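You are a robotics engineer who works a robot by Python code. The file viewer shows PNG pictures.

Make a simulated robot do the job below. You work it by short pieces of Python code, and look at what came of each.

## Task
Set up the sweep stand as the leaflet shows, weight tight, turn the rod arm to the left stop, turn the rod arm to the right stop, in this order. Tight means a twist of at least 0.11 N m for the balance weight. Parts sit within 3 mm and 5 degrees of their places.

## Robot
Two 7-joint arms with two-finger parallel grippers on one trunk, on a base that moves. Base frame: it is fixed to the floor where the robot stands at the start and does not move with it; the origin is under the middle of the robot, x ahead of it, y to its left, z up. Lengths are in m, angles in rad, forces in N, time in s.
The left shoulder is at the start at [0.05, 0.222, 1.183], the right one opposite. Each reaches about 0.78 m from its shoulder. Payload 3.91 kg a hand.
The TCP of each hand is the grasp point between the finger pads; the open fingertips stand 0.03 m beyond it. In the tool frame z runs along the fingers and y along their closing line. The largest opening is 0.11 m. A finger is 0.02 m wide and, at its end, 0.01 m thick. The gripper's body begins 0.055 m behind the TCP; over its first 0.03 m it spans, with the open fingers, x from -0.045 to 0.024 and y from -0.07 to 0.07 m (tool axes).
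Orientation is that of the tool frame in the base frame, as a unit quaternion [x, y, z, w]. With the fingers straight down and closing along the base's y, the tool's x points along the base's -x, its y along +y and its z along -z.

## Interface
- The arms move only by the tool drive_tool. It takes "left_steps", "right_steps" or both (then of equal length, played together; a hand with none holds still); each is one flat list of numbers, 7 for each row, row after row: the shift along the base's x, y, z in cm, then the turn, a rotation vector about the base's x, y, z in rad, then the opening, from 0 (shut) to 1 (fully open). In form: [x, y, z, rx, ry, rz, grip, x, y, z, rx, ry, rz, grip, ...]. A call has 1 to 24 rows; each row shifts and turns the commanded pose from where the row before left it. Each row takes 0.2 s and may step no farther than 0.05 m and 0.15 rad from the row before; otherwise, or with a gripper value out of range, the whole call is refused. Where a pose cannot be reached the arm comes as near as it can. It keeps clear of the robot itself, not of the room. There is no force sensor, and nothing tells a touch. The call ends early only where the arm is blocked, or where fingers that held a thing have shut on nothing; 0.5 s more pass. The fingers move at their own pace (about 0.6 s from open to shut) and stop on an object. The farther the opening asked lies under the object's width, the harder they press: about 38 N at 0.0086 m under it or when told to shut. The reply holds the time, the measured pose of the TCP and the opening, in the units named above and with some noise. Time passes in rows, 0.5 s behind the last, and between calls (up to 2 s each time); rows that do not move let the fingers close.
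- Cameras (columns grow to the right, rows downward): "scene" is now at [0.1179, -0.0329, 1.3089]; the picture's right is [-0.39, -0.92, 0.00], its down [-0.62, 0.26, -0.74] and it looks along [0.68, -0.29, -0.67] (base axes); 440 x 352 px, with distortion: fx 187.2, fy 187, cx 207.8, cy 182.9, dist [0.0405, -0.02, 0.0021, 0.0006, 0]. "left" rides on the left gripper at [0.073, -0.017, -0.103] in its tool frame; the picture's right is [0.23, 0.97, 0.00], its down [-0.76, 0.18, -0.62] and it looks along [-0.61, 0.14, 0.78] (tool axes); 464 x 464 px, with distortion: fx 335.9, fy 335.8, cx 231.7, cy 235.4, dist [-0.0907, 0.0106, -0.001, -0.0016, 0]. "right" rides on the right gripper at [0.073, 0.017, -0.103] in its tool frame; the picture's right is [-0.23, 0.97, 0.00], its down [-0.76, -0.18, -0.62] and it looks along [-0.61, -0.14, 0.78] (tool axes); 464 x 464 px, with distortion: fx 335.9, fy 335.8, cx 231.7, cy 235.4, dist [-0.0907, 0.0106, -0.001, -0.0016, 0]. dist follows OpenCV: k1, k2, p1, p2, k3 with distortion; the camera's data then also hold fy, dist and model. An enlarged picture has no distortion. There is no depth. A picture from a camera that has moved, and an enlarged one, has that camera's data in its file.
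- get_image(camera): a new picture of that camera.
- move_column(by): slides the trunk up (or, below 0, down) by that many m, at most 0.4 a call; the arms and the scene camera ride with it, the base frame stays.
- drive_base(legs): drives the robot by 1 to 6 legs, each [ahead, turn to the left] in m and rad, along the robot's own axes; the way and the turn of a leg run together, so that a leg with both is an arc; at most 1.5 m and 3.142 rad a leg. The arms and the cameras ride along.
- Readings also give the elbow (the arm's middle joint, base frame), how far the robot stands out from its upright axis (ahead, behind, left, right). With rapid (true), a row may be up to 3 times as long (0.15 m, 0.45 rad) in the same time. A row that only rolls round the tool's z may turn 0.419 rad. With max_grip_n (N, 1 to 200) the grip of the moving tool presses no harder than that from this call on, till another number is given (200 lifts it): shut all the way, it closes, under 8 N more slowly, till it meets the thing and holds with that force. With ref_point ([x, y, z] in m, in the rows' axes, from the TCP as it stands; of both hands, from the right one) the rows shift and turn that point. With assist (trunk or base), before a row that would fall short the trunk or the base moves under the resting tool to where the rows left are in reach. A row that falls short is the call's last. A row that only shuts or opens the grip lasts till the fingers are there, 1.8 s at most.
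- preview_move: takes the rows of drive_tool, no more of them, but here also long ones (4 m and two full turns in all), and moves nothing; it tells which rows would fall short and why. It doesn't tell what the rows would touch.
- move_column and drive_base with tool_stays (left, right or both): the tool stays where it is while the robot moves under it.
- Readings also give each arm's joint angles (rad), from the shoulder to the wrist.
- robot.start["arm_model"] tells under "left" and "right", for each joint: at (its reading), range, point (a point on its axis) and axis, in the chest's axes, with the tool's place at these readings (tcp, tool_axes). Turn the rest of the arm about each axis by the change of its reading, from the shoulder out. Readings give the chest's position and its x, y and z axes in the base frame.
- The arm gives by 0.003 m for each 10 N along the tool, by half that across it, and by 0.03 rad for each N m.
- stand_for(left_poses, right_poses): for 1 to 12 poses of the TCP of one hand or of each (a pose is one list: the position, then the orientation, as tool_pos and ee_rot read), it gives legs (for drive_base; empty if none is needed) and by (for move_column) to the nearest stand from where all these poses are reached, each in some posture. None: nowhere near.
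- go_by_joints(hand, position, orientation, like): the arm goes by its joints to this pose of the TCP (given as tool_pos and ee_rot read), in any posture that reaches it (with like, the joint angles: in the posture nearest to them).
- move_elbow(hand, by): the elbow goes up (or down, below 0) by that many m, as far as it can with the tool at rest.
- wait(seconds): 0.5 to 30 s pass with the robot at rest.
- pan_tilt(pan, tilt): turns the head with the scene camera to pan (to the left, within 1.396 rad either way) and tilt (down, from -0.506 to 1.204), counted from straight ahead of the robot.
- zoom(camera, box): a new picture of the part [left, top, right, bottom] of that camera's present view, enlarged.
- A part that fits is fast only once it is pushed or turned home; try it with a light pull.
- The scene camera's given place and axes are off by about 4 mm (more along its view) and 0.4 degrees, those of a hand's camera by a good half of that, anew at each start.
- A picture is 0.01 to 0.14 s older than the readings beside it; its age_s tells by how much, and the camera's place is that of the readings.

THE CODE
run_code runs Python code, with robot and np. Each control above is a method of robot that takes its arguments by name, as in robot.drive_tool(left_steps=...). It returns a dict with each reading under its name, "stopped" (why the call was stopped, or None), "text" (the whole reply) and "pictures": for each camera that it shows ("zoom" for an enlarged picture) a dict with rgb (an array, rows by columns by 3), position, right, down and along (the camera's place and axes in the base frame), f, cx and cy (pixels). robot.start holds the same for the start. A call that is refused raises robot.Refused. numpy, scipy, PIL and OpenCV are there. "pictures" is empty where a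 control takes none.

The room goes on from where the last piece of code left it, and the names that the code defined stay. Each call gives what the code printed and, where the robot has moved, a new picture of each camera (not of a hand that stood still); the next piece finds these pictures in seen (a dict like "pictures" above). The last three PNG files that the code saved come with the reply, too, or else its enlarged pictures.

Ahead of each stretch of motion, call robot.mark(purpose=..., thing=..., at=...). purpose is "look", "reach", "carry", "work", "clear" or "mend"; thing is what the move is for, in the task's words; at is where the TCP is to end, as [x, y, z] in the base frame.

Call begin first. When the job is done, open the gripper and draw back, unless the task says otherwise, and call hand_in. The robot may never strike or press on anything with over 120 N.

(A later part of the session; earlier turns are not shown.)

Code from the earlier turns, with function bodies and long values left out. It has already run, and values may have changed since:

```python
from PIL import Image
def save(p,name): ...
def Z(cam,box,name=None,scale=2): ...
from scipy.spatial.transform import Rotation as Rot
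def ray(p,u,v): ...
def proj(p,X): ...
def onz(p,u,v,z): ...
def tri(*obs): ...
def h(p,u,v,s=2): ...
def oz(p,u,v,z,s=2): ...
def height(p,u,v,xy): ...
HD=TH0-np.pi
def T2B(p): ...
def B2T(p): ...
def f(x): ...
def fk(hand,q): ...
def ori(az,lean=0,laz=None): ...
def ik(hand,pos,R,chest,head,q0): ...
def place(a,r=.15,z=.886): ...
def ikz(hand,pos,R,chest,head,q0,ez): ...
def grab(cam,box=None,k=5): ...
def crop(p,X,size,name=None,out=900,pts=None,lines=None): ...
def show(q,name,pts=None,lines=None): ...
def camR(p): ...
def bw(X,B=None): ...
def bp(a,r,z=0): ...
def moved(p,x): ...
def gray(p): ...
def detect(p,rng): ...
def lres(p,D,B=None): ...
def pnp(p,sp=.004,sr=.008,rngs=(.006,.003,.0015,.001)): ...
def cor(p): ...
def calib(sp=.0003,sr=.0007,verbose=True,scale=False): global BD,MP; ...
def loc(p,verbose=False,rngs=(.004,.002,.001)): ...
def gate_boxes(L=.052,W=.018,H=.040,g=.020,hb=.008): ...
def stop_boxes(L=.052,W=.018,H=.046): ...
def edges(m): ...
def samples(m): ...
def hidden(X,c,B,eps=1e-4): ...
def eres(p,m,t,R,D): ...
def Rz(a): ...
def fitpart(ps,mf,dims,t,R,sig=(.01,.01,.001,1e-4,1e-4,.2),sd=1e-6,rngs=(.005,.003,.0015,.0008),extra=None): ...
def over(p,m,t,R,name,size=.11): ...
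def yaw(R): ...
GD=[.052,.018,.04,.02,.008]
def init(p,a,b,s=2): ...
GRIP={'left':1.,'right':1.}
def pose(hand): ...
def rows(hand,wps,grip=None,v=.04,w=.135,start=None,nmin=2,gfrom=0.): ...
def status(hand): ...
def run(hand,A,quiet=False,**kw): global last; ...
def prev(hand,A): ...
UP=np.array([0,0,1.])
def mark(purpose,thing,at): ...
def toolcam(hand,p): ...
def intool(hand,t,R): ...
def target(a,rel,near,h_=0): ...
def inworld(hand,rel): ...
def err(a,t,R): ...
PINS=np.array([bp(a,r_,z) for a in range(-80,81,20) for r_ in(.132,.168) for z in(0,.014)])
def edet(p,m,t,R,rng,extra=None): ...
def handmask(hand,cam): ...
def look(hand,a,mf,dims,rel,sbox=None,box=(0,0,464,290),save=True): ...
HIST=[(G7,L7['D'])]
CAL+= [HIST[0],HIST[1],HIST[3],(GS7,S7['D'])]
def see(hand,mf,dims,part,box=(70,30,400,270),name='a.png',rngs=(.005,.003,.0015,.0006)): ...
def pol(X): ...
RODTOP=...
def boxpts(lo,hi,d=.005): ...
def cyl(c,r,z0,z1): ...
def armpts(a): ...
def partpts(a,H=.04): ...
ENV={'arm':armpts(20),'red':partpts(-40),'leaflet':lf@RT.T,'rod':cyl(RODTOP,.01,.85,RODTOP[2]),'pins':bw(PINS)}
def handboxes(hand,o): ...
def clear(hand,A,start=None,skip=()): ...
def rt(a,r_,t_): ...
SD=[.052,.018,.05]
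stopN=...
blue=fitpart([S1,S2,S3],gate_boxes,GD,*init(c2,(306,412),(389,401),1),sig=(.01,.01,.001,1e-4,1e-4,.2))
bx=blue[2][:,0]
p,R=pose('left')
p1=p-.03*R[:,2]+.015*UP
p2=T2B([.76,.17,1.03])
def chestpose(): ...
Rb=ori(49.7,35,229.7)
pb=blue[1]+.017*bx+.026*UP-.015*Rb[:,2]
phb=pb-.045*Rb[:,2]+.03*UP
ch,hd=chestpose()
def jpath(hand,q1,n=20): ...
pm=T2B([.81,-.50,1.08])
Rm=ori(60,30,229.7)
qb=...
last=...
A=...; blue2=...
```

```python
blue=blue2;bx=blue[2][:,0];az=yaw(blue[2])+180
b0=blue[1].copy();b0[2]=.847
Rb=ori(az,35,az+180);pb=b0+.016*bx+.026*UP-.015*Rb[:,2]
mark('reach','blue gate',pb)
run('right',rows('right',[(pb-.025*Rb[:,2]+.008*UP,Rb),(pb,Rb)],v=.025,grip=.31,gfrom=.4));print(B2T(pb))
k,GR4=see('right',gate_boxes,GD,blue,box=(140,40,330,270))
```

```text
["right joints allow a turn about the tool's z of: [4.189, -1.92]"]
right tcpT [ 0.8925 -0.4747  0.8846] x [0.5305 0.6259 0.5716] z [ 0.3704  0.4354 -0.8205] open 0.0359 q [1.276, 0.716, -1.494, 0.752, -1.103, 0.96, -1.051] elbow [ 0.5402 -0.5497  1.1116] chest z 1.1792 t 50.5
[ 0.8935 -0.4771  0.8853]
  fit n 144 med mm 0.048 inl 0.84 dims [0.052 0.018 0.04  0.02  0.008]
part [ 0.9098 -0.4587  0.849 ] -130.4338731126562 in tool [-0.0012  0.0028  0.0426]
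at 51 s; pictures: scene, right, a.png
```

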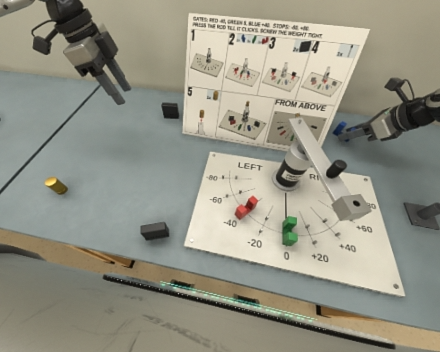

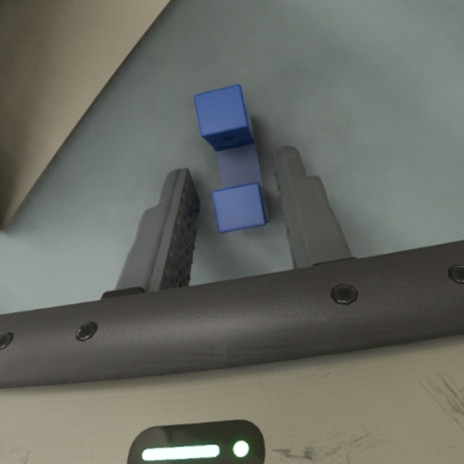

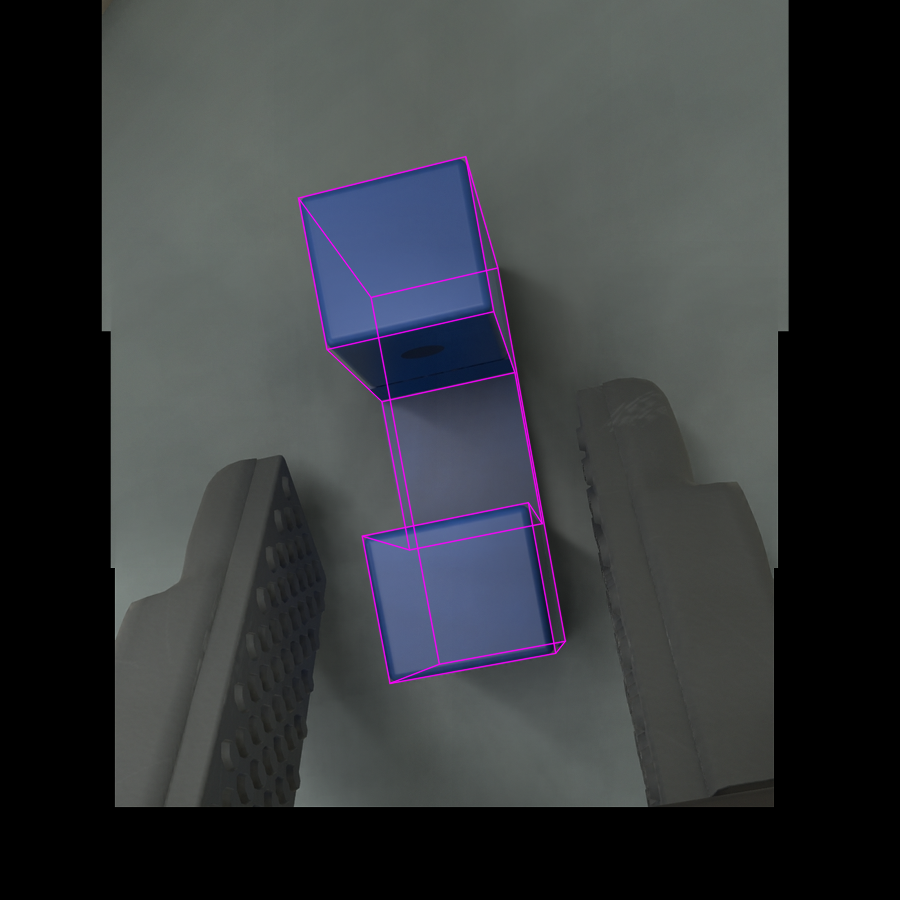

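```python
def relcam(hand,q,t,R):
    m=cor(toolcam(hand,dict(cam=hand)));M=camR(m)@camR(q).T;return m['position']+M@(t-q['position']),M@R
rel=relcam('right',cor(GR4),*k[1:]);print(rel)
p,R=pose('right');d=R[:,1]*rel[0][1]
run('right',[[*(d*100),0,0,0,.26],[0,0,0,0,0,0,.2],[0,0,0,0,0,0,0]])
k,GR5=see('right',gate_boxes,GD,k,box=(140,40,330,270));rel=relcam('right',cor(GR5),*k[1:]);print(rel)
pp,Rp=target(40,rel,ori(40,35,220));p,R=pose('right')
wps=[(p+T2B([-.015,-.005,.05]),R),(T2B([.74,-.46,1.05]),R),(T2B([.60,-.46,1.03]),Rp),(pp+rt(40,.02,.025)+.06*UP,Rp),(pp+.023*UP,Rp)]
A=rows('right',wps);print(len(A));prev('right',np.r_[A,[[0,0,-2.5,0,0,0,0]]]);clear('right',A)
for turn in(0,-.1,-.14):
  for dz in(0,.04):
    for ez in(1.1,1.2):
        q_,e_,P=ikz('right',pp+.04*UP,Rp,ch+dz*UP,hd+turn,np.array(last['right_joint angles']),ez);print(turn,dz,q_,round(e_,4),B2T(P[3]))
```

```text
(array([-0.0037,  0.0021,  0.0436]), array([[-0.8211, -0.0012,  0.5708],
       [-0.0011,  1.    ,  0.0006],
       [-0.5708, -0.0001, -0.8211]]))
["right joints allow a turn about the tool's z of: [4.189, -1.92]"]
right tcpT [ 0.8941 -0.4764  0.8858] x [0.5318 0.6247 0.5718] z [ 0.3709  0.4351 -0.8204] open 0.0175 q [1.276, 0.705, -1.489, 0.726, -1.098, 0.967, -1.066] elbow [ 0.5433 -0.547   1.1118] chest z 1.1792 t 51.5
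  fit n 127 med mm 0.081 inl 0.81 dims [0.052 0.018 0.04  0.02  0.008]
part [ 0.9091 -0.4583  0.848 ] -130.76210452347607 in tool [-0.0023 -0.0003  0.0444]
(array([-0.003 , -0.0007,  0.0434]), array([[-0.8214, -0.0049,  0.5703],
       [-0.0055,  1.    ,  0.0006],
       [-0.5703, -0.0026, -0.8214]]))
14
right hand would fall short: row 13 (row 13: joint 4 at its end (1 is at the shoulder); short by 0.039 m and 0.0 rad; another posture of the arm reaches the last pose; with assist the robot looks for a place from which the rows are in reach)
{'arm': (0.0231, 'body', 13), 'rod': (0.0542, 'body', 8), 'pins': (0.0172, 'f2', 13)}
0 0 [ 2.1471  1.8109 -2.5456  2.4933 -2.0081  0.8271  0.0868] 0.0171 [ 0.274  -0.6634  1.1342]
0 0 [ 0.9201  1.6976 -1.4213  2.4933 -2.0603  0.6154  0.2475] 0.0172 [ 0.3027 -0.6691  1.1939]
0 0.04 [ 1.9176  1.6992 -2.5456  2.4918 -2.3231  0.6569  0.3379] 0.0002 [ 0.2955 -0.6681  1.1959]
0 0.04 [ 1.835   1.6837 -2.4708  2.4916 -2.3359  0.644   0.3608] 0.0 [ 0.2989 -0.6686  1.2   ]
-0.1 0 [-0.2625  1.3101 -0.0717  2.4933 -2.0605  0.9693  0.1237] 0.0029 [ 0.2631 -0.6613  1.1   ]
-0.1 0 [ 2.0997  1.5151 -2.5456  2.4933 -2.1101  0.6974  0.3308] 0.0028 [ 0.2954 -0.6736  1.1804]
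-0.1 0.04 [-0.3102  1.1638 -0.1333  2.4364 -2.1912  0.9798  0.0375] 0.0 [ 0.2476 -0.645   1.1   ]
-0.1 0.04 [ 1.1982  1.4837 -1.7954  2.4363 -2.3066  0.6464  0.4013] 0.0 [ 0.3038 -0.6726  1.2   ]
-0.14 0 [ 0.0141  1.3184 -0.3437  2.4791 -2.0667  0.9733  0.1463] 0.0 [ 0.2635 -0.6631  1.1   ]
-0.14 0 [ 2.0919  1.407  -2.5456  2.4788 -2.1342  0.6508  0.4038] 0.0 [ 0.3024 -0.6735  1.196 ]
-0.14 0.04 [-0.1229  1.1798 -0.3146  2.4117 -2.1842  0.9793  0.0517] 0.0 [ 0.2497 -0.6475  1.1   ]
-0.14 0.04 [ 1.3598  1.4147 -1.9419  2.4115 -2.2884  0.6458  0.4066] 0.0 [ 0.3043 -0.673   1.2   ]
at 52 s; pictures: scene, right, a.png
```

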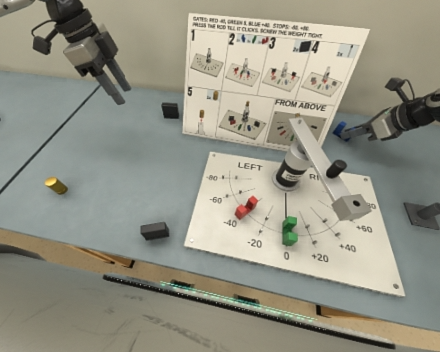

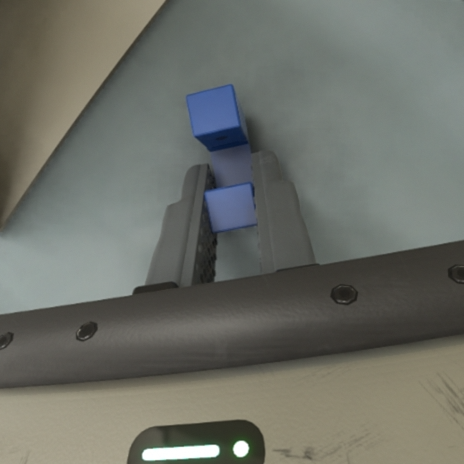

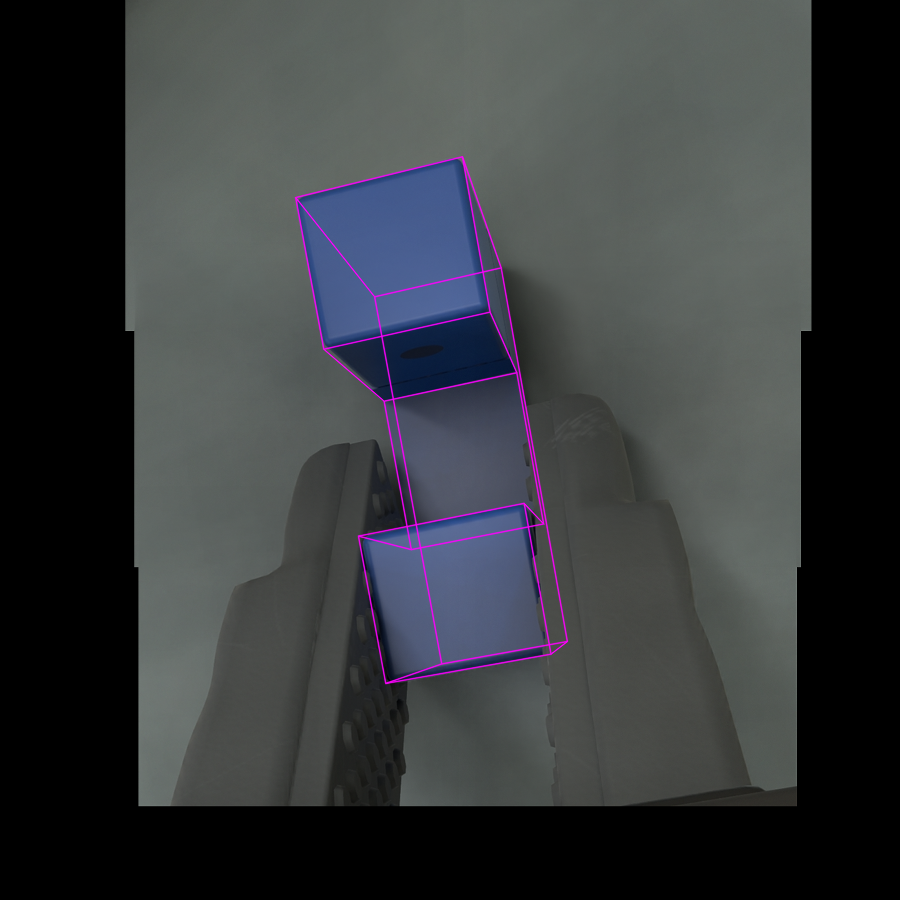

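```python
mark('carry','blue gate',pp)
p,R=pose('right')
A=rows('right',[(p+T2B([-.015,-.003,.05]),R),(T2B([.78,-.45,1.0]),R),(T2B([.68,-.415,1.0]),R)]);clear('right',A);run('right',A)
if not last['stopped']:
    last=robot.move_column(by=.04);print(last['stopped'])
    last=robot.drive_base(legs=[[0,-.14]]);print(last['stopped'],B2T(last['chest position']),chestpose()[1]-HD);status('right');status('left')
A=rows('right',[(pp+rt(40,.008,.03)+.06*UP,Rp),(pp+.023*UP,Rp)],v=.03);print(len(A));prev('right',np.r_[A,[[0,0,-2.5,0,0,0,0]]]);clear('right',A)
```

```text
{'arm': (0.056, 'body', 7), 'leaflet': (0.0579, 'f2', 2)}
["right joints allow a turn about the tool's z of: [3.142, -2.618]"]
right tcpT [ 0.6775 -0.4146  1.0004] x [0.5297 0.6252 0.5731] z [ 0.3718  0.4362 -0.8195] open 0.0175 q [1.48, 1.445, -1.574, 2.117, -1.499, 0.901, -0.23] elbow [ 0.3747 -0.6632  1.1772] chest z 1.1822 t 53.5
None
None [ 0.26   -0.1495  1.2217] -0.1310508166966104
right tcpT [ 0.6372 -0.4714  1.0387] x [0.6159 0.5437 0.5701] z [ 0.4278  0.3769 -0.8216] open 0.0175 q [1.548, 1.443, -1.642, 2.115, -1.491, 0.897, -0.232] elbow [ 0.2992 -0.6759  1.2208] chest z 1.2217 t 55.8
left tcpT [0.7991 0.0967 1.0676] x [-0.0366  0.966  -0.2559] z [ 0.0048 -0.2559 -0.9667] open 0.0474 q [1.721, 1.007, -1.691, 1.436, 1.868, -1.447, -0.988] elbow [0.5418 0.2774 1.2456] chest z 1.2217 t 55.8
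7
every row is in reach
{'arm': (0.0231, 'body', 6), 'rod': (0.0514, 'body', 0), 'pins': (0.0172, 'f2', 6)}
at 56 s; pictures: scene, right, left
```

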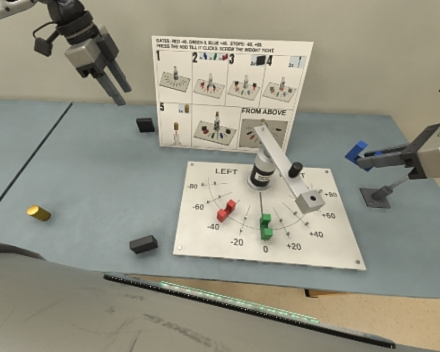

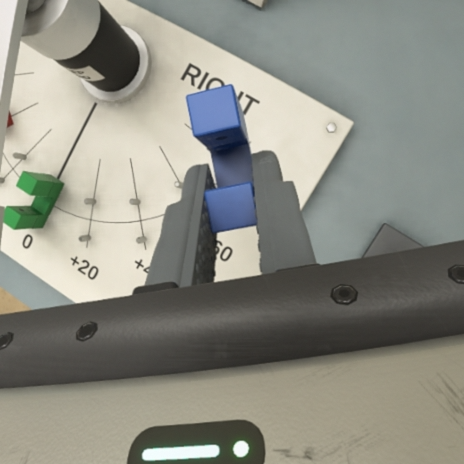

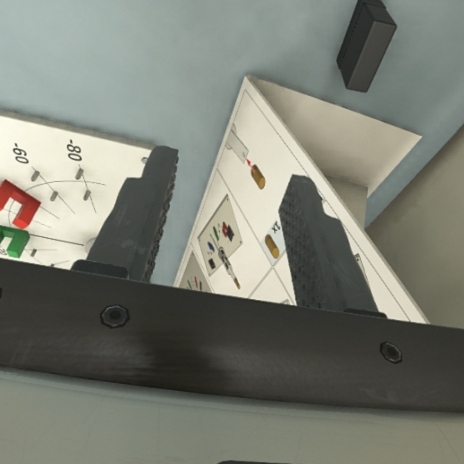

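```python
GR6=grab('right',[0,40,330,290]);GR6['r']=last;R6=loc(GR6,True);CAL.append((GR6,R6['D']))
mark('carry','blue gate',pp);run('right',A)
SB=[180,140,380,275]
k,e,w,ps=look('right',40,gate_boxes,GD,rel,SB,box=(0,0,464,310))
```

```text
pnp [-0.0005  0.0034  0.0003 -0.0019  0.0035  0.0006] 167 7e-05
["right joints allow a turn about the tool's z of: [2.618, -3.665]"]
right tcpT [ 0.5554 -0.3948  0.9207] x [0.6243 0.5331 0.571 ] z [ 0.4355  0.3693 -0.8209] open 0.0175 q [1.192, 1.393, -1.833, 2.375, -2.356, 0.621, 0.421] elbow [ 0.305  -0.6718  1.1909] chest z 1.2217 t 57.6
pnp [ 0.0006  0.0025  0.0012 -0.0002  0.0022  0.001 ] 183 9e-05
pnp [-0.0001 -0.0004  0.0005 -0.0006 -0.     -0.0007] 239 9e-05
  fit n 128 med mm 0.111 inl 0.76 dims [0.052 0.018 0.04  0.02  0.008]
   radial, tangential, up mm [ 0.12  0.54 21.33] rot deg [-0.14  4.14 -0.05]
   in camera [ 0.0013 -0.0335  0.1623]
  fit n 161 med mm 0.046 inl 0.8 dims [0.0519 0.0179 0.0396 0.0211 0.0082]
   radial, tangential, up mm [ 2.66  0.88 23.07] rot deg [0.03 0.42 0.6 ]
at 58 s; pictures: scene, right, b.png, a.png
```

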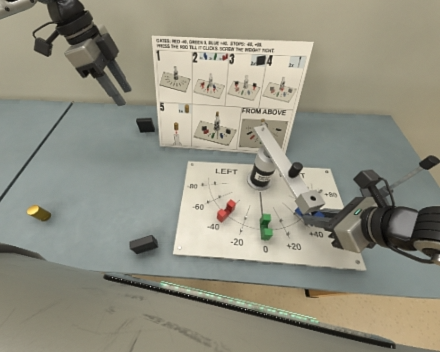

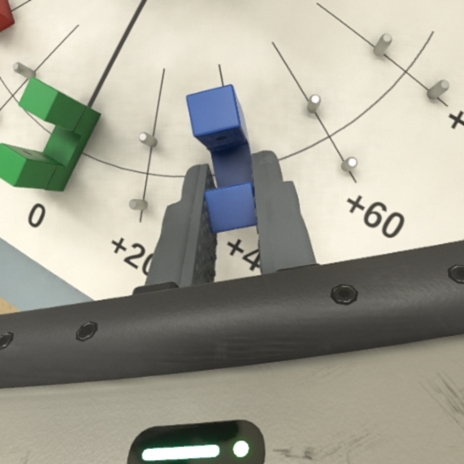

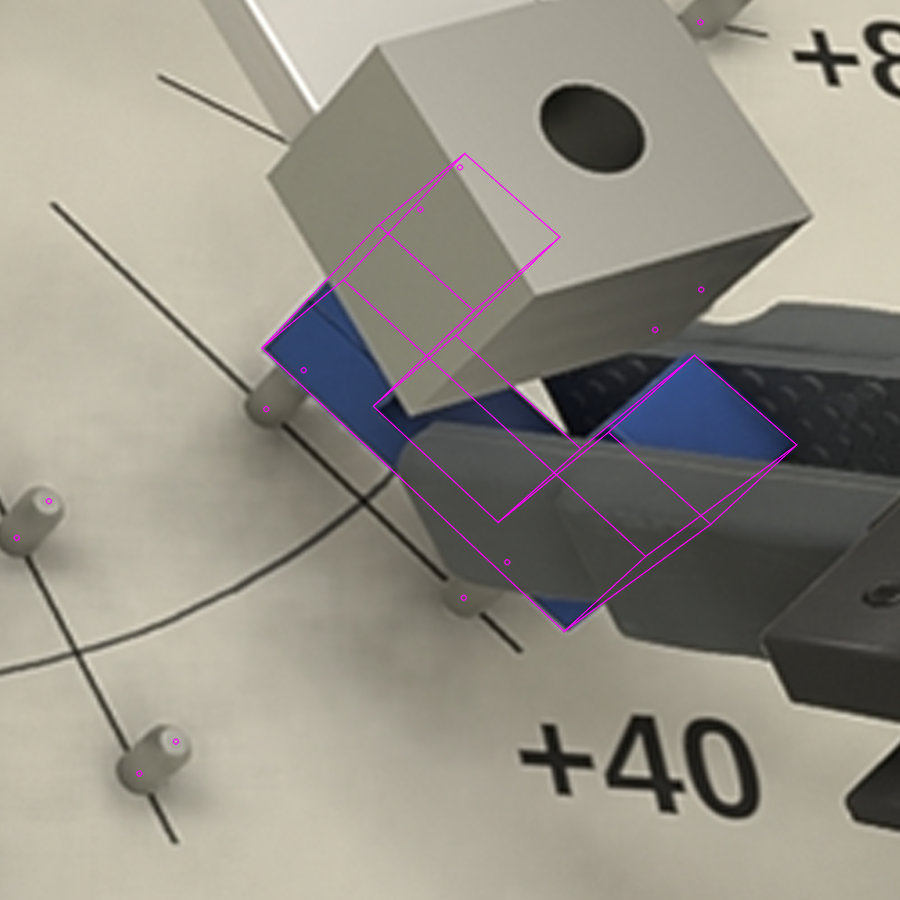

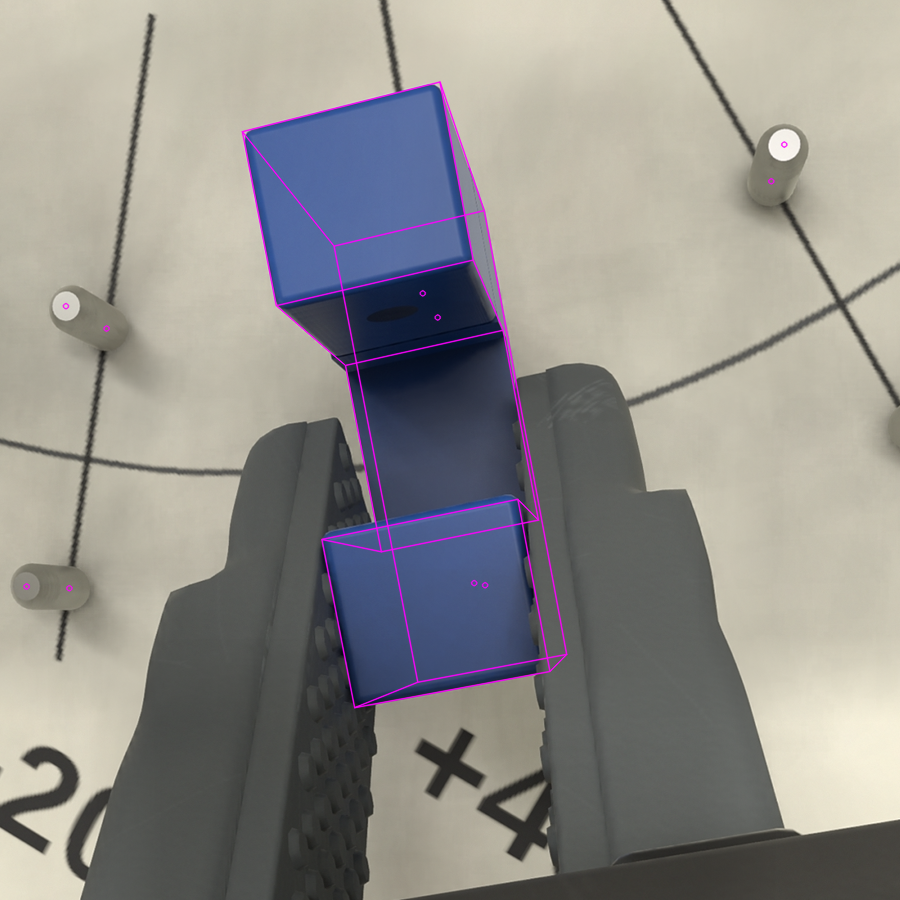

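```python
def viacam(hand,q,rel):
    m=cor(toolcam(hand,dict(cam=hand)));M=camR(q)@camR(m).T;return q['position']+M@(rel[0]-m['position']),M@rel[1]
e1,w1=err(40,*viacam('right',ps[0],rel))
k1=fitpart(ps,gate_boxes,GD,*viacam('right',ps[0],rel),sig=(.002,.002,.002,.002,.002,.005),rngs=(.0015,.001,.0006),extra='right');err(40,*k1[1:])
a=crop(toolcam('right',GR5),[0,0,.03],900,out=450);b=crop(toolcam('right',HIST[-1][0]),[0,0,.03],900,out=450);Image.fromarray(np.hstack([a['rgb'],b['rgb']])).save('a.png')
```

```text
radial, tangential, up mm [ 2.87  0.85 22.53] rot deg [ 0.23 -0.04  0.14]
  fit n 168 med mm 0.051 inl 0.8 dims [0.052 0.018 0.04  0.02  0.008]
   radial, tangential, up mm [ 2.85  0.9  22.49] rot deg [0.1  0.02 0.61]
at 58 s; pictures: a.png
```

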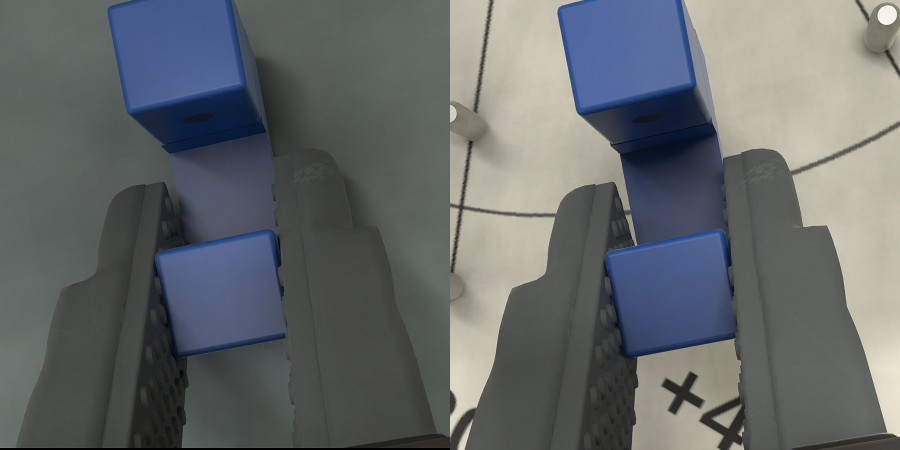

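```python
def look2(hand,a,mf,dims,rel,box=(0,0,464,310)):
    g=grab(hand,box);g['r']=last;ps=[loc(g,True),loc(grab('scene',SB),True)];HIST.append((g,ps[0]['D']))
    t,R=viacam(hand,ps[0],rel);err(a,t,R)
    k=fitpart(ps,mf,dims,t,R,sig=(.002,.002,.002,.004,.004,.005),rngs=(.0015,.001,.0006),extra=hand);e,w=err(a,*k[1:])
    crop(ps[1],k[1],250,'b.png',pts=bw(PINS),lines=edges(k[0])@k[2].T+k[1]);crop(ps[0],k[1],1100,'a.png',pts=bw(PINS),lines=edges(k[0])@k[2].T+k[1])
    return k,e,w,ps
d=rt(40,-.28,-.085)
mark('carry','blue gate',pp)
run('right',[[d[0],d[1],-.3,0,0,-.005,0],[0,0,-.4,0,0,0,0],[0,0,-.35,0,0,0,0],[0,0,-.3,0,0,0,0]])
k,e,w,ps=look2('right',40,gate_boxes,GD,rel)
```

```text
["right joints allow a turn about the tool's z of: [2.618, -3.84]"]
right tcpT [ 0.557  -0.3913  0.9078] x [0.6294 0.5271 0.5709] z [ 0.437   0.3674 -0.821 ] open 0.0175 q [1.152, 1.358, -1.834, 2.346, -2.426, 0.609, 0.478] elbow [ 0.3143 -0.6732  1.1866] chest z 1.2217 t 58.9
pnp [ 0.0001  0.0022  0.0011 -0.0006  0.0012 -0.0004] 156 9e-05
pnp [-0.0001 -0.0005  0.0005 -0.0009  0.0001 -0.0008] 227 8e-05
   radial, tangential, up mm [-0.17  0.16  9.3 ] rot deg [ 0.06 -0.16 -0.36]
  fit n 168 med mm 0.114 inl 0.88 dims [0.052 0.018 0.04  0.02  0.008]
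   radial, tangential, up mm [-0.23  0.24  9.19] rot deg [-0.04 -0.06  0.15]
at 59 s; pictures: scene, right, b.png, a.png
```

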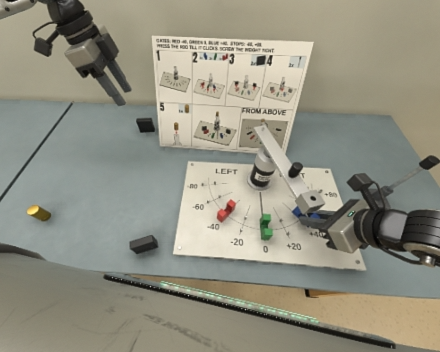

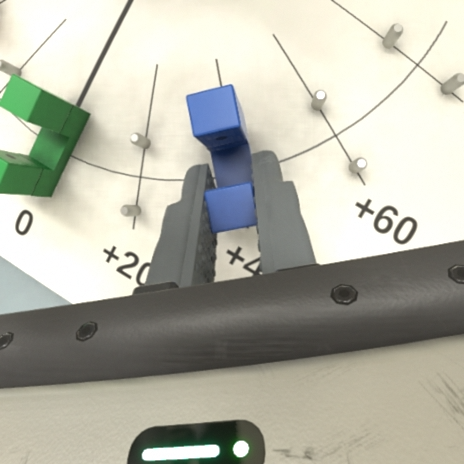

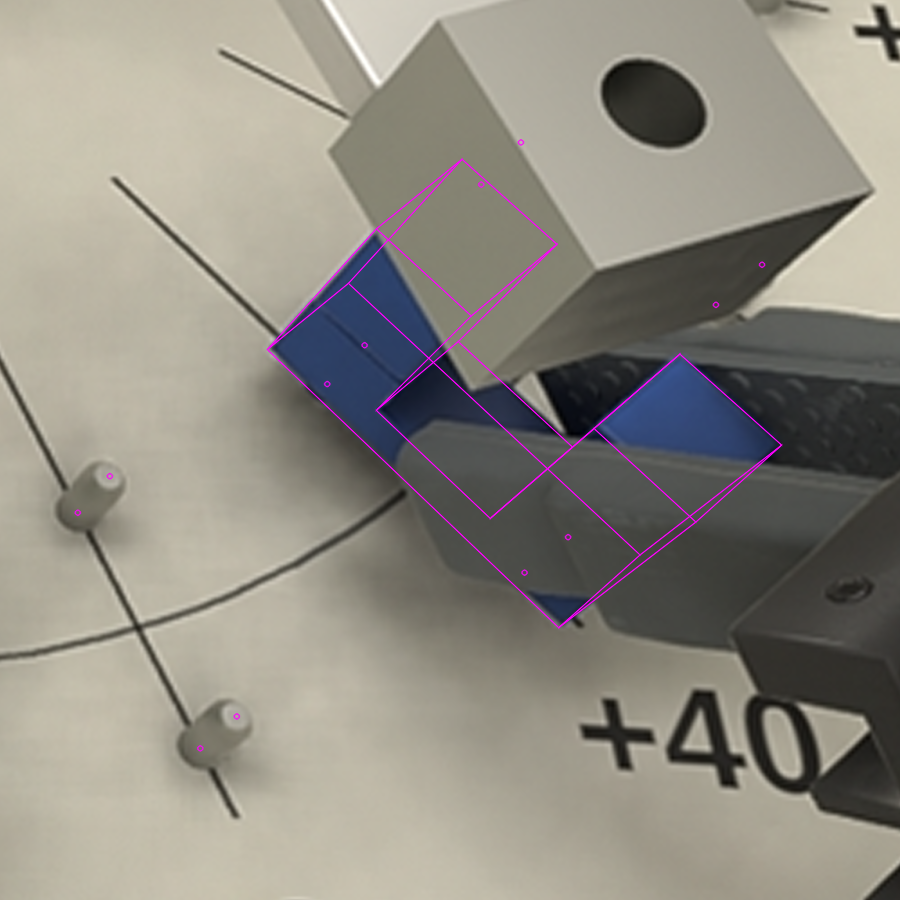

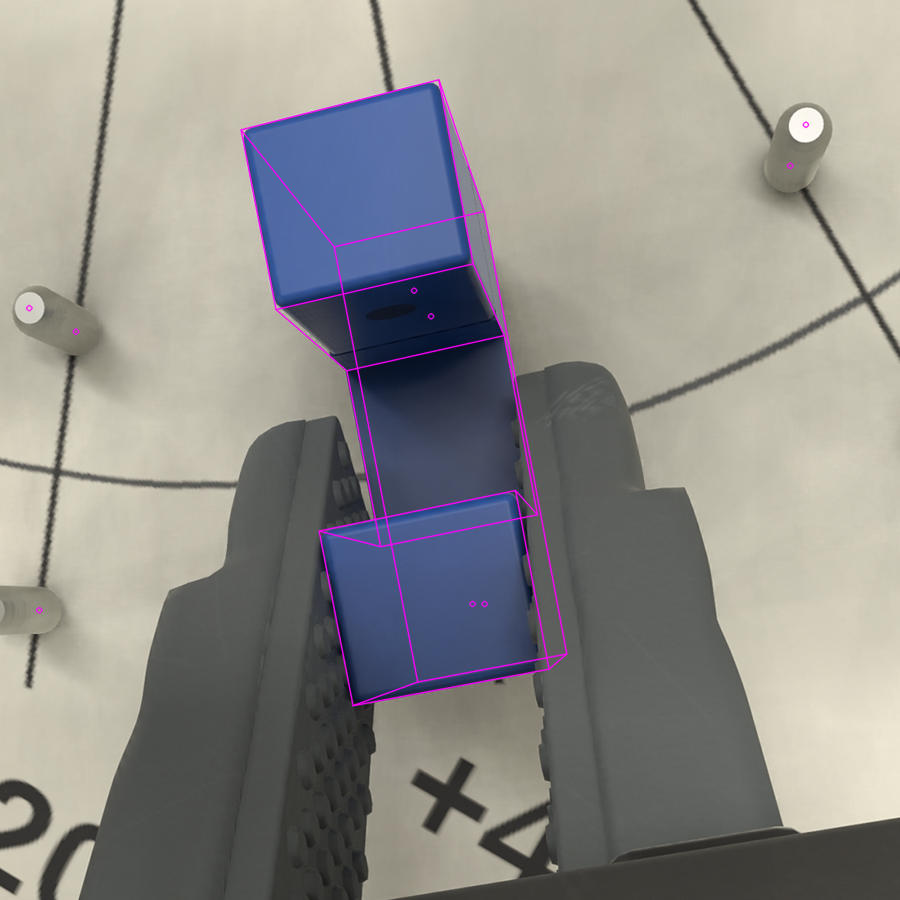

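```python
mark('work','blue gate',pp)
run('right',[[0,0,-.47,0,0,0,0],[0,0,-.47,0,0,0,0],[0,0,-.3,0,0,0,0]])
k,e,w,ps=look2('right',40,gate_boxes,GD,rel)
if e[2]<0:
    run('right',[[0,0,.2,0,0,0,0],[0,0,.18,0,0,0,0]])
    k,e,w,ps=look2('right',40,gate_boxes,GD,rel)
```

```text
["right joints allow a turn about the tool's z of: [2.618, -3.84]"]
right tcpT [ 0.5579 -0.3919  0.8968] x [0.6274 0.5265 0.5737] z [ 0.4408  0.3672 -0.8191] open 0.0175 q [1.117, 1.34, -1.834, 2.321, -2.478, 0.588, 0.506] elbow [ 0.3176 -0.6688  1.1794] chest z 1.2219 t 59.7
pnp [ 0.0014  0.0018  0.0007 -0.0015  0.      0.0014] 154 9e-05
pnp [ 0.     -0.0005  0.0007 -0.0011  0.0001 -0.0009] 223 9e-05
   radial, tangential, up mm [-0.36 -0.05 -0.9 ] rot deg [ 0.17  0.07 -0.33]
  fit n 199 med mm 0.111 inl 0.83 dims [0.052 0.018 0.04  0.02  0.008]
   radial, tangential, up mm [-0.46 -0.05 -0.97] rot deg [-0.06  0.22  0.09]
["right joints allow a turn about the tool's z of: [2.618, -3.84]"]
right tcpT [ 0.5565 -0.3917  0.8983] x [0.6304 0.5262 0.5707] z [ 0.4385  0.3654 -0.8211] open 0.0175 q [1.122, 1.342, -1.833, 2.328, -2.466, 0.597, 0.501] elbow [ 0.3227 -0.6689  1.1795] chest z 1.2217 t 60.4
pnp [ 0.0017  0.003   0.0014 -0.0017  0.002   0.0013] 151 9e-05
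pnp [-0.0001 -0.0006  0.0006 -0.001   0.0001 -0.0008] 225 8e-05
   radial, tangential, up mm [-0.26 -0.06  0.58] rot deg [ 0.16 -0.15 -0.37]
  fit n 195 med mm 0.121 inl 0.83 dims [0.052 0.018 0.04  0.02  0.008]
   radial, tangential, up mm [-0.27  0.03  0.67] rot deg [ 0.   -0.09  0.15]
at 60 s; pictures: scene, right, b.png, a.png
```

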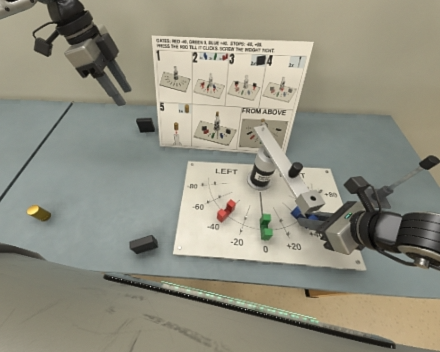

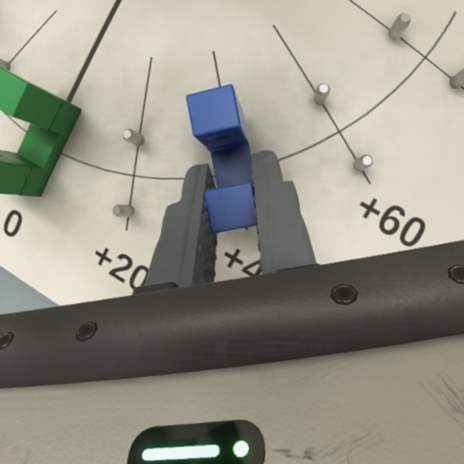

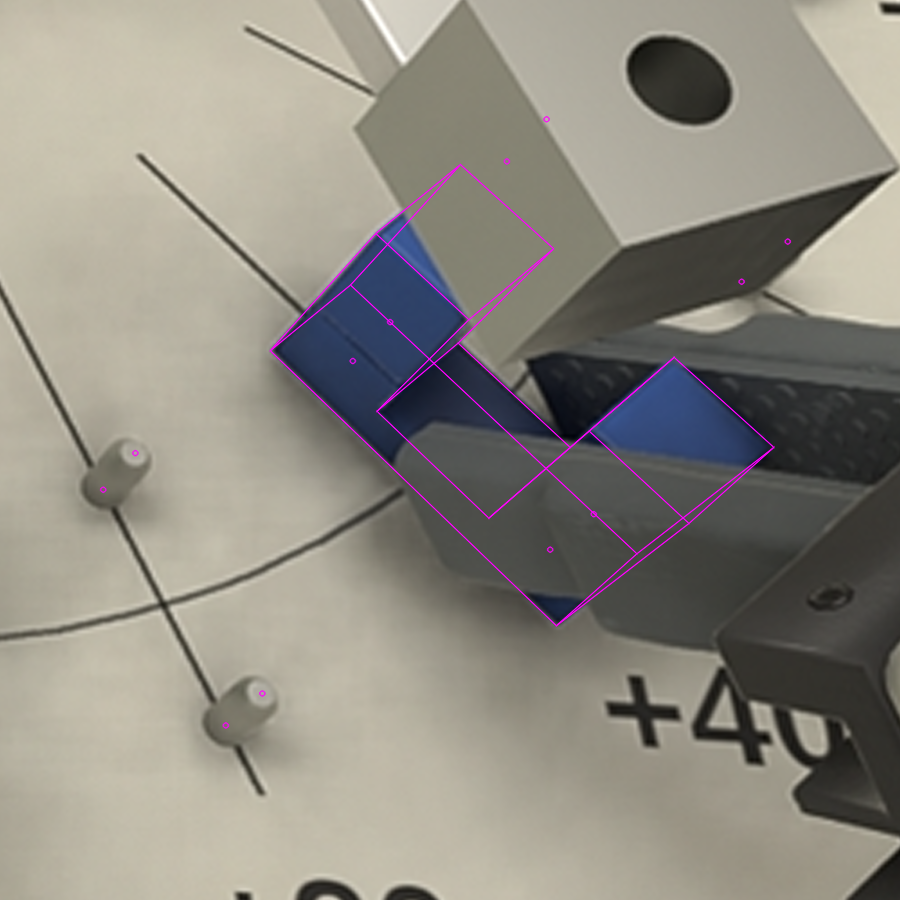

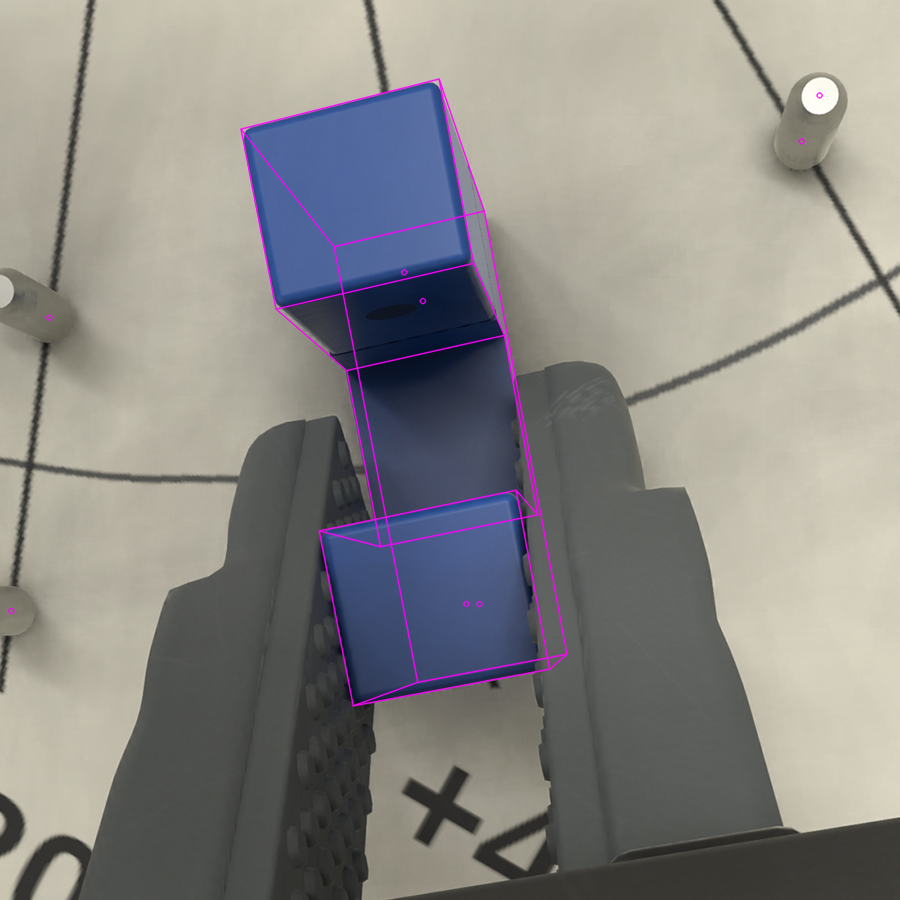

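```python
mark('work','blue gate',pp)
run('right',[[0,0,.5,0,0,0,0],[0,0,.6,0,0,0,0],[0,0,.4,0,0,0,0],[0,0,0,0,0,0,0],[0,0,-.3,0,0,0,0],[0,0,-.4,0,0,0,0],[0,0,-.5,0,0,0,0],[0,0,-.45,0,0,0,0],[0,0,-.3,0,0,0,0],[0,0,-.2,0,0,0,0]])
k,e,w,ps=look2('right',40,gate_boxes,GD,rel)
if e[2]<0:
    run('right',[[0,0,.3,0,0,0,0],[0,0,.2,0,0,0,0],[0,0,.15,0,0,0,0]])
    k,e,w,ps=look2('right',40,gate_boxes,GD,rel)
```

```text
["right joints allow a turn about the tool's z of: [2.618, -3.84]"]
right tcpT [ 0.5562 -0.3909  0.8976] x [0.624  0.5268 0.5772] z [ 0.4435  0.3694 -0.8166] open 0.0175 q [1.152, 1.34, -1.878, 2.32, -2.492, 0.574, 0.518] elbow [ 0.3171 -0.669   1.1805] chest z 1.2225 t 62.7
pnp [ 0.0006  0.0032  0.0005 -0.0035  0.0018  0.0011] 155 9e-05
pnp [-0.0002 -0.0004  0.0004 -0.0009  0.0001 -0.0009] 221 8e-05
   radial, tangential, up mm [-0.02  0.1  -0.85] rot deg [ 0.27  0.25 -0.23]
  fit n 179 med mm 0.111 inl 0.79 dims [0.052 0.018 0.04  0.02  0.008]
   radial, tangential, up mm [-0.19  0.11 -0.96] rot deg [0.06 0.5  0.22]
["right joints allow a turn about the tool's z of: [2.618, -3.84]"]
right tcpT [ 0.5568 -0.3914  0.8963] x [0.6294 0.5271 0.5709] z [ 0.437   0.3674 -0.821 ] open 0.0175 q [1.157, 1.34, -1.876, 2.323, -2.475, 0.583, 0.511] elbow [ 0.3171 -0.669   1.1805] chest z 1.2221 t 63.5
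pnp [ 0.0013  0.0025  0.0022 -0.0012  0.0024  0.0021] 154 9e-05
pnp [ 0.0001 -0.0004  0.0005 -0.0008  0.0001 -0.0007] 222 9e-05
   radial, tangential, up mm [ 0.18  0.05 -0.52] rot deg [ 0.04 -0.05 -0.32]
  fit n 188 med mm 0.122 inl 0.82 dims [0.052 0.018 0.04  0.02  0.008]
   radial, tangential, up mm [ 0.07  0.09 -0.59] rot deg [-0.15  0.11  0.16]
at 64 s; pictures: scene, b.png, a.png
```

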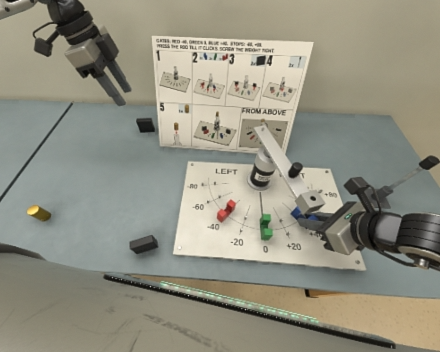

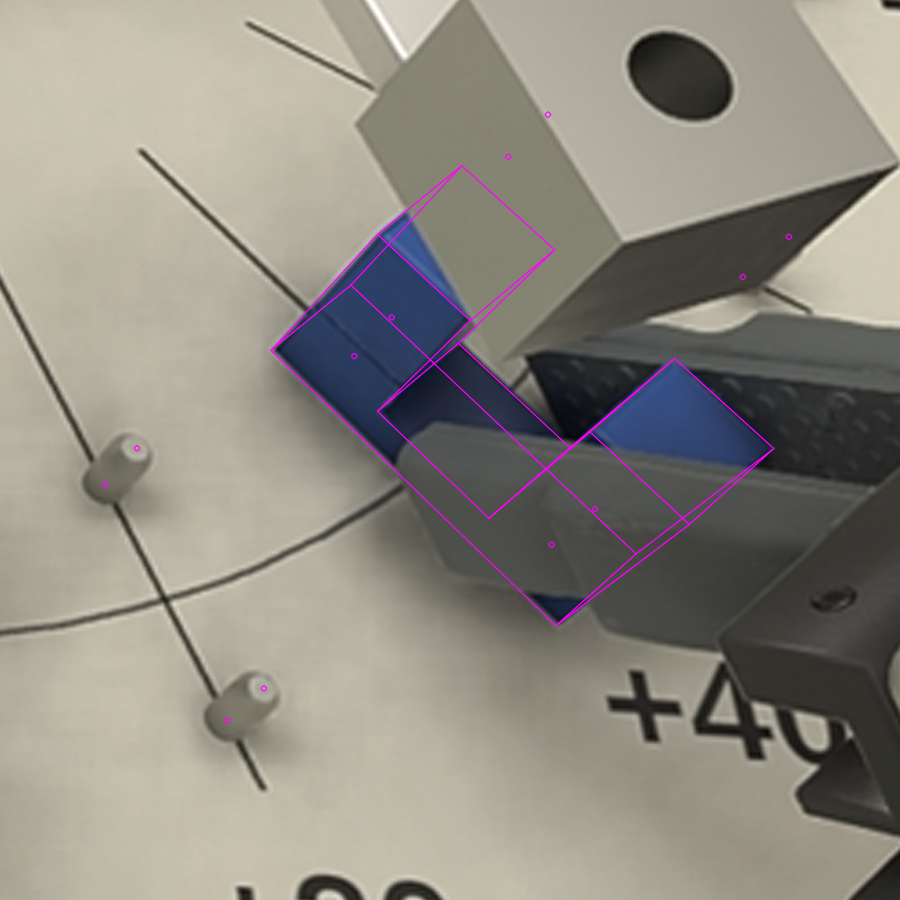

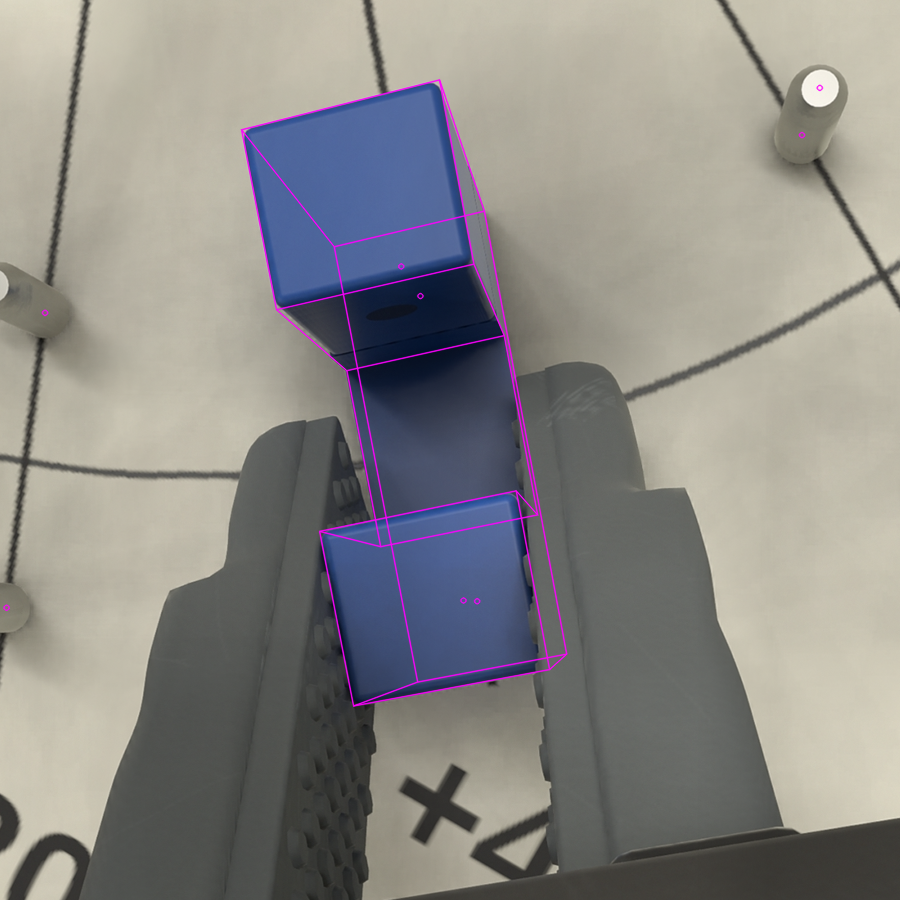

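```python
CAL+=[HIST[-6],HIST[-3],HIST[4],HIST[5]];print([c[0]['cam'] for c in CAL])
calib(sp=.0007,sr=.0015,verbose=False)
ENV['blue']=partpts(40);ENV['arm']=armpts(20)
stopN=(stopN[0],T2B([.477,.004,.847]),stopN[2])
Rg=ori(yaw(stopN[2])+90,15);pg=stopN[1]+.034*UP-.014*Rg[:,2];ph=pg-.055*Rg[:,2]+.005*UP
p,R=pose('right');p1=p-.035*R[:,2]+.012*UP
A0=np.array([[0,0,-.15,0,0,0,0],[0,0,0,0,0,0,.27],[0,0,0,0,0,0,.33]]);GRIP['right']=.33
A=rows('right',[(p1,R),(T2B([.56,-.445,1.0]),ori(38,25,220)),(T2B([.57,-.42,1.08]),ori(34,12,220)),(T2B([.55,-.29,1.10]),ori(30,0)),(T2B([.51,-.08,1.02]),ori(24,12)),(ph,Rg)],grip=.7);GRIP['right']=0
print(len(A));clear('right',np.r_[A0,A]);prev('right',np.r_[A,[[*((pg-ph)*100),0,0,0,.7]]])
```

```text
['right', 'right', 'left', 'left', 'scene', 'scene', 'scene', 'scene', 'left', 'left', 'left', 'scene', 'right', 'right', 'right', 'left', 'left']
left [-0.0004 -0.0012  0.006  -0.0007  0.0039 -0.0004] +- [0.0004 0.0006 0.0004 0.0006 0.001  0.0007]
right [ 0.      0.0022  0.0014  0.002  -0.0049 -0.0026] +- [0.0004 0.0004 0.0007 0.0008 0.0008 0.001 ]
scene [ 0.0019  0.0011  0.0003 -0.0005  0.0001 -0.0005] +- [0.0005 0.0005 0.0006 0.0007 0.0008 0.001 ]
board [ 0.559  -0.4906  0.8612 -0.3311] +- [0.0003 0.0003 0.0006 0.0009] scale 9.370116594407633e-10 9.99999466729949e-07 cost 454.49208555668883
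19
{'arm': (0.0193, 'f1', 12), 'pins': (0.0081, 'f1', 0), 'green': (0.0569, 'f2', 2), 'blue': (0.0, 'f1', 0)}
right hand would fall short: row 19, 20 (row 19: joint 2 at its end (1 is at the shoulder); short by 0.017 m and 0.0 rad; no clear posture reaches the last pose from here; it does with the tool turned by [0.244, 0.017, -0.07] rad about the base axes; with assist the robot looks for a place from which the rows are in reach)
at 64 s; pictures: scene
```

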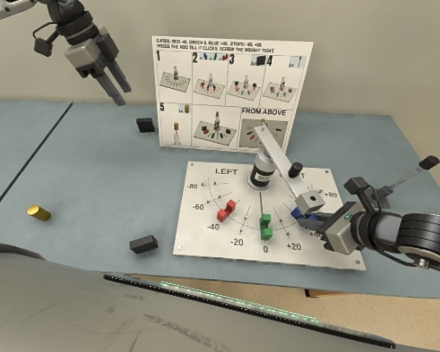

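```python
az=yaw(stopN[2])+180
Rg=ori(az,25,az+180);pg=stopN[1]+.004*stopN[2][:,0]+.034*UP-.014*Rg[:,2];ph=pg-.05*Rg[:,2]+.015*UP
GRIP['right']=.33
A=rows('right',[(p1,R),(T2B([.555,-.45,1.0]),ori(45,27,225)),(T2B([.56,-.42,1.085]),ori(55,18,235)),(T2B([.545,-.28,1.11]),ori(75,15,255)),(T2B([.51,-.09,1.03]),ori(100,22,280)),(ph,Rg)],grip=.38);GRIP['right']=0
print(len(A));clear('right',np.r_[A0,A]);prev('right',np.r_[A,[[*((pg-ph)*100),0,0,0,.7]]])
rb=(Rg.T@(stopN[1]-pg),Rg.T@stopN[2]);pq,Rq=target(80,rb,ori(80,25,260));clear('right',[[0,0,-5,0,0,0,.3]],start=(pq+.05*UP,Rq))
```

```text
18
{'arm': (0.0267, 'f1', 11), 'pins': (0.0081, 'f1', 0), 'green': (0.0569, 'f2', 2), 'blue': (0.0, 'f1', 0)}
every row is in reach
{'rod': (0.0428, 'wrist', 0), 'pins': (0.0193, 'f2', 0), 'blue': (0.0548, 'f2', 0)}
at 64 s; pictures: scene
```

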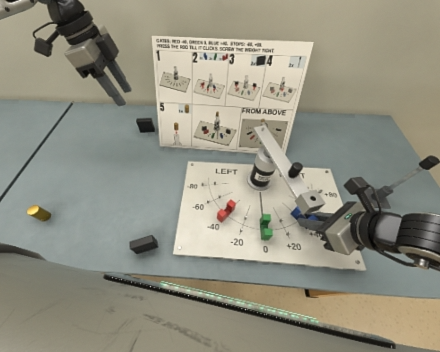

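```python
mark('clear','blue gate',p1);run('right',A0,quiet=True)
mark('reach','stop for +80',pg);run('right',A)
g=grab('right',(120,60,350,290));q=cor(g)
k=fitpart([q],stop_boxes,SD,*stopN[1:],sig=(.01,.01,.0005,1e-4,1e-4,.2),sd=.001,extra='right');print(B2T(k[1]),yaw(k[2]));over(q,*k,'a.png',.09);GR7=g
```

```text
["right joints allow a turn about the tool's z of: [2.618, -3.84]"]
["right joints allow a turn about the tool's z of: [3.491, -2.793]"]
right tcpT [ 0.4884 -0.026   0.9531] x [-0.3378  0.8411  0.4224] z [-0.1549  0.3929 -0.9064] open 0.0426 q [1.393, -0.045, -1.772, 1.887, -1.744, 1.014, -0.141] elbow [ 0.5706 -0.3831  1.1672] chest z 1.2215 t 68.6
  fit n 61 med mm 0.025 inl 0.92 dims [0.0521 0.018  0.0505]
[0.4789 0.0045 0.847 ] -68.0823012922956
at 69 s; pictures: scene, right, a.png
```

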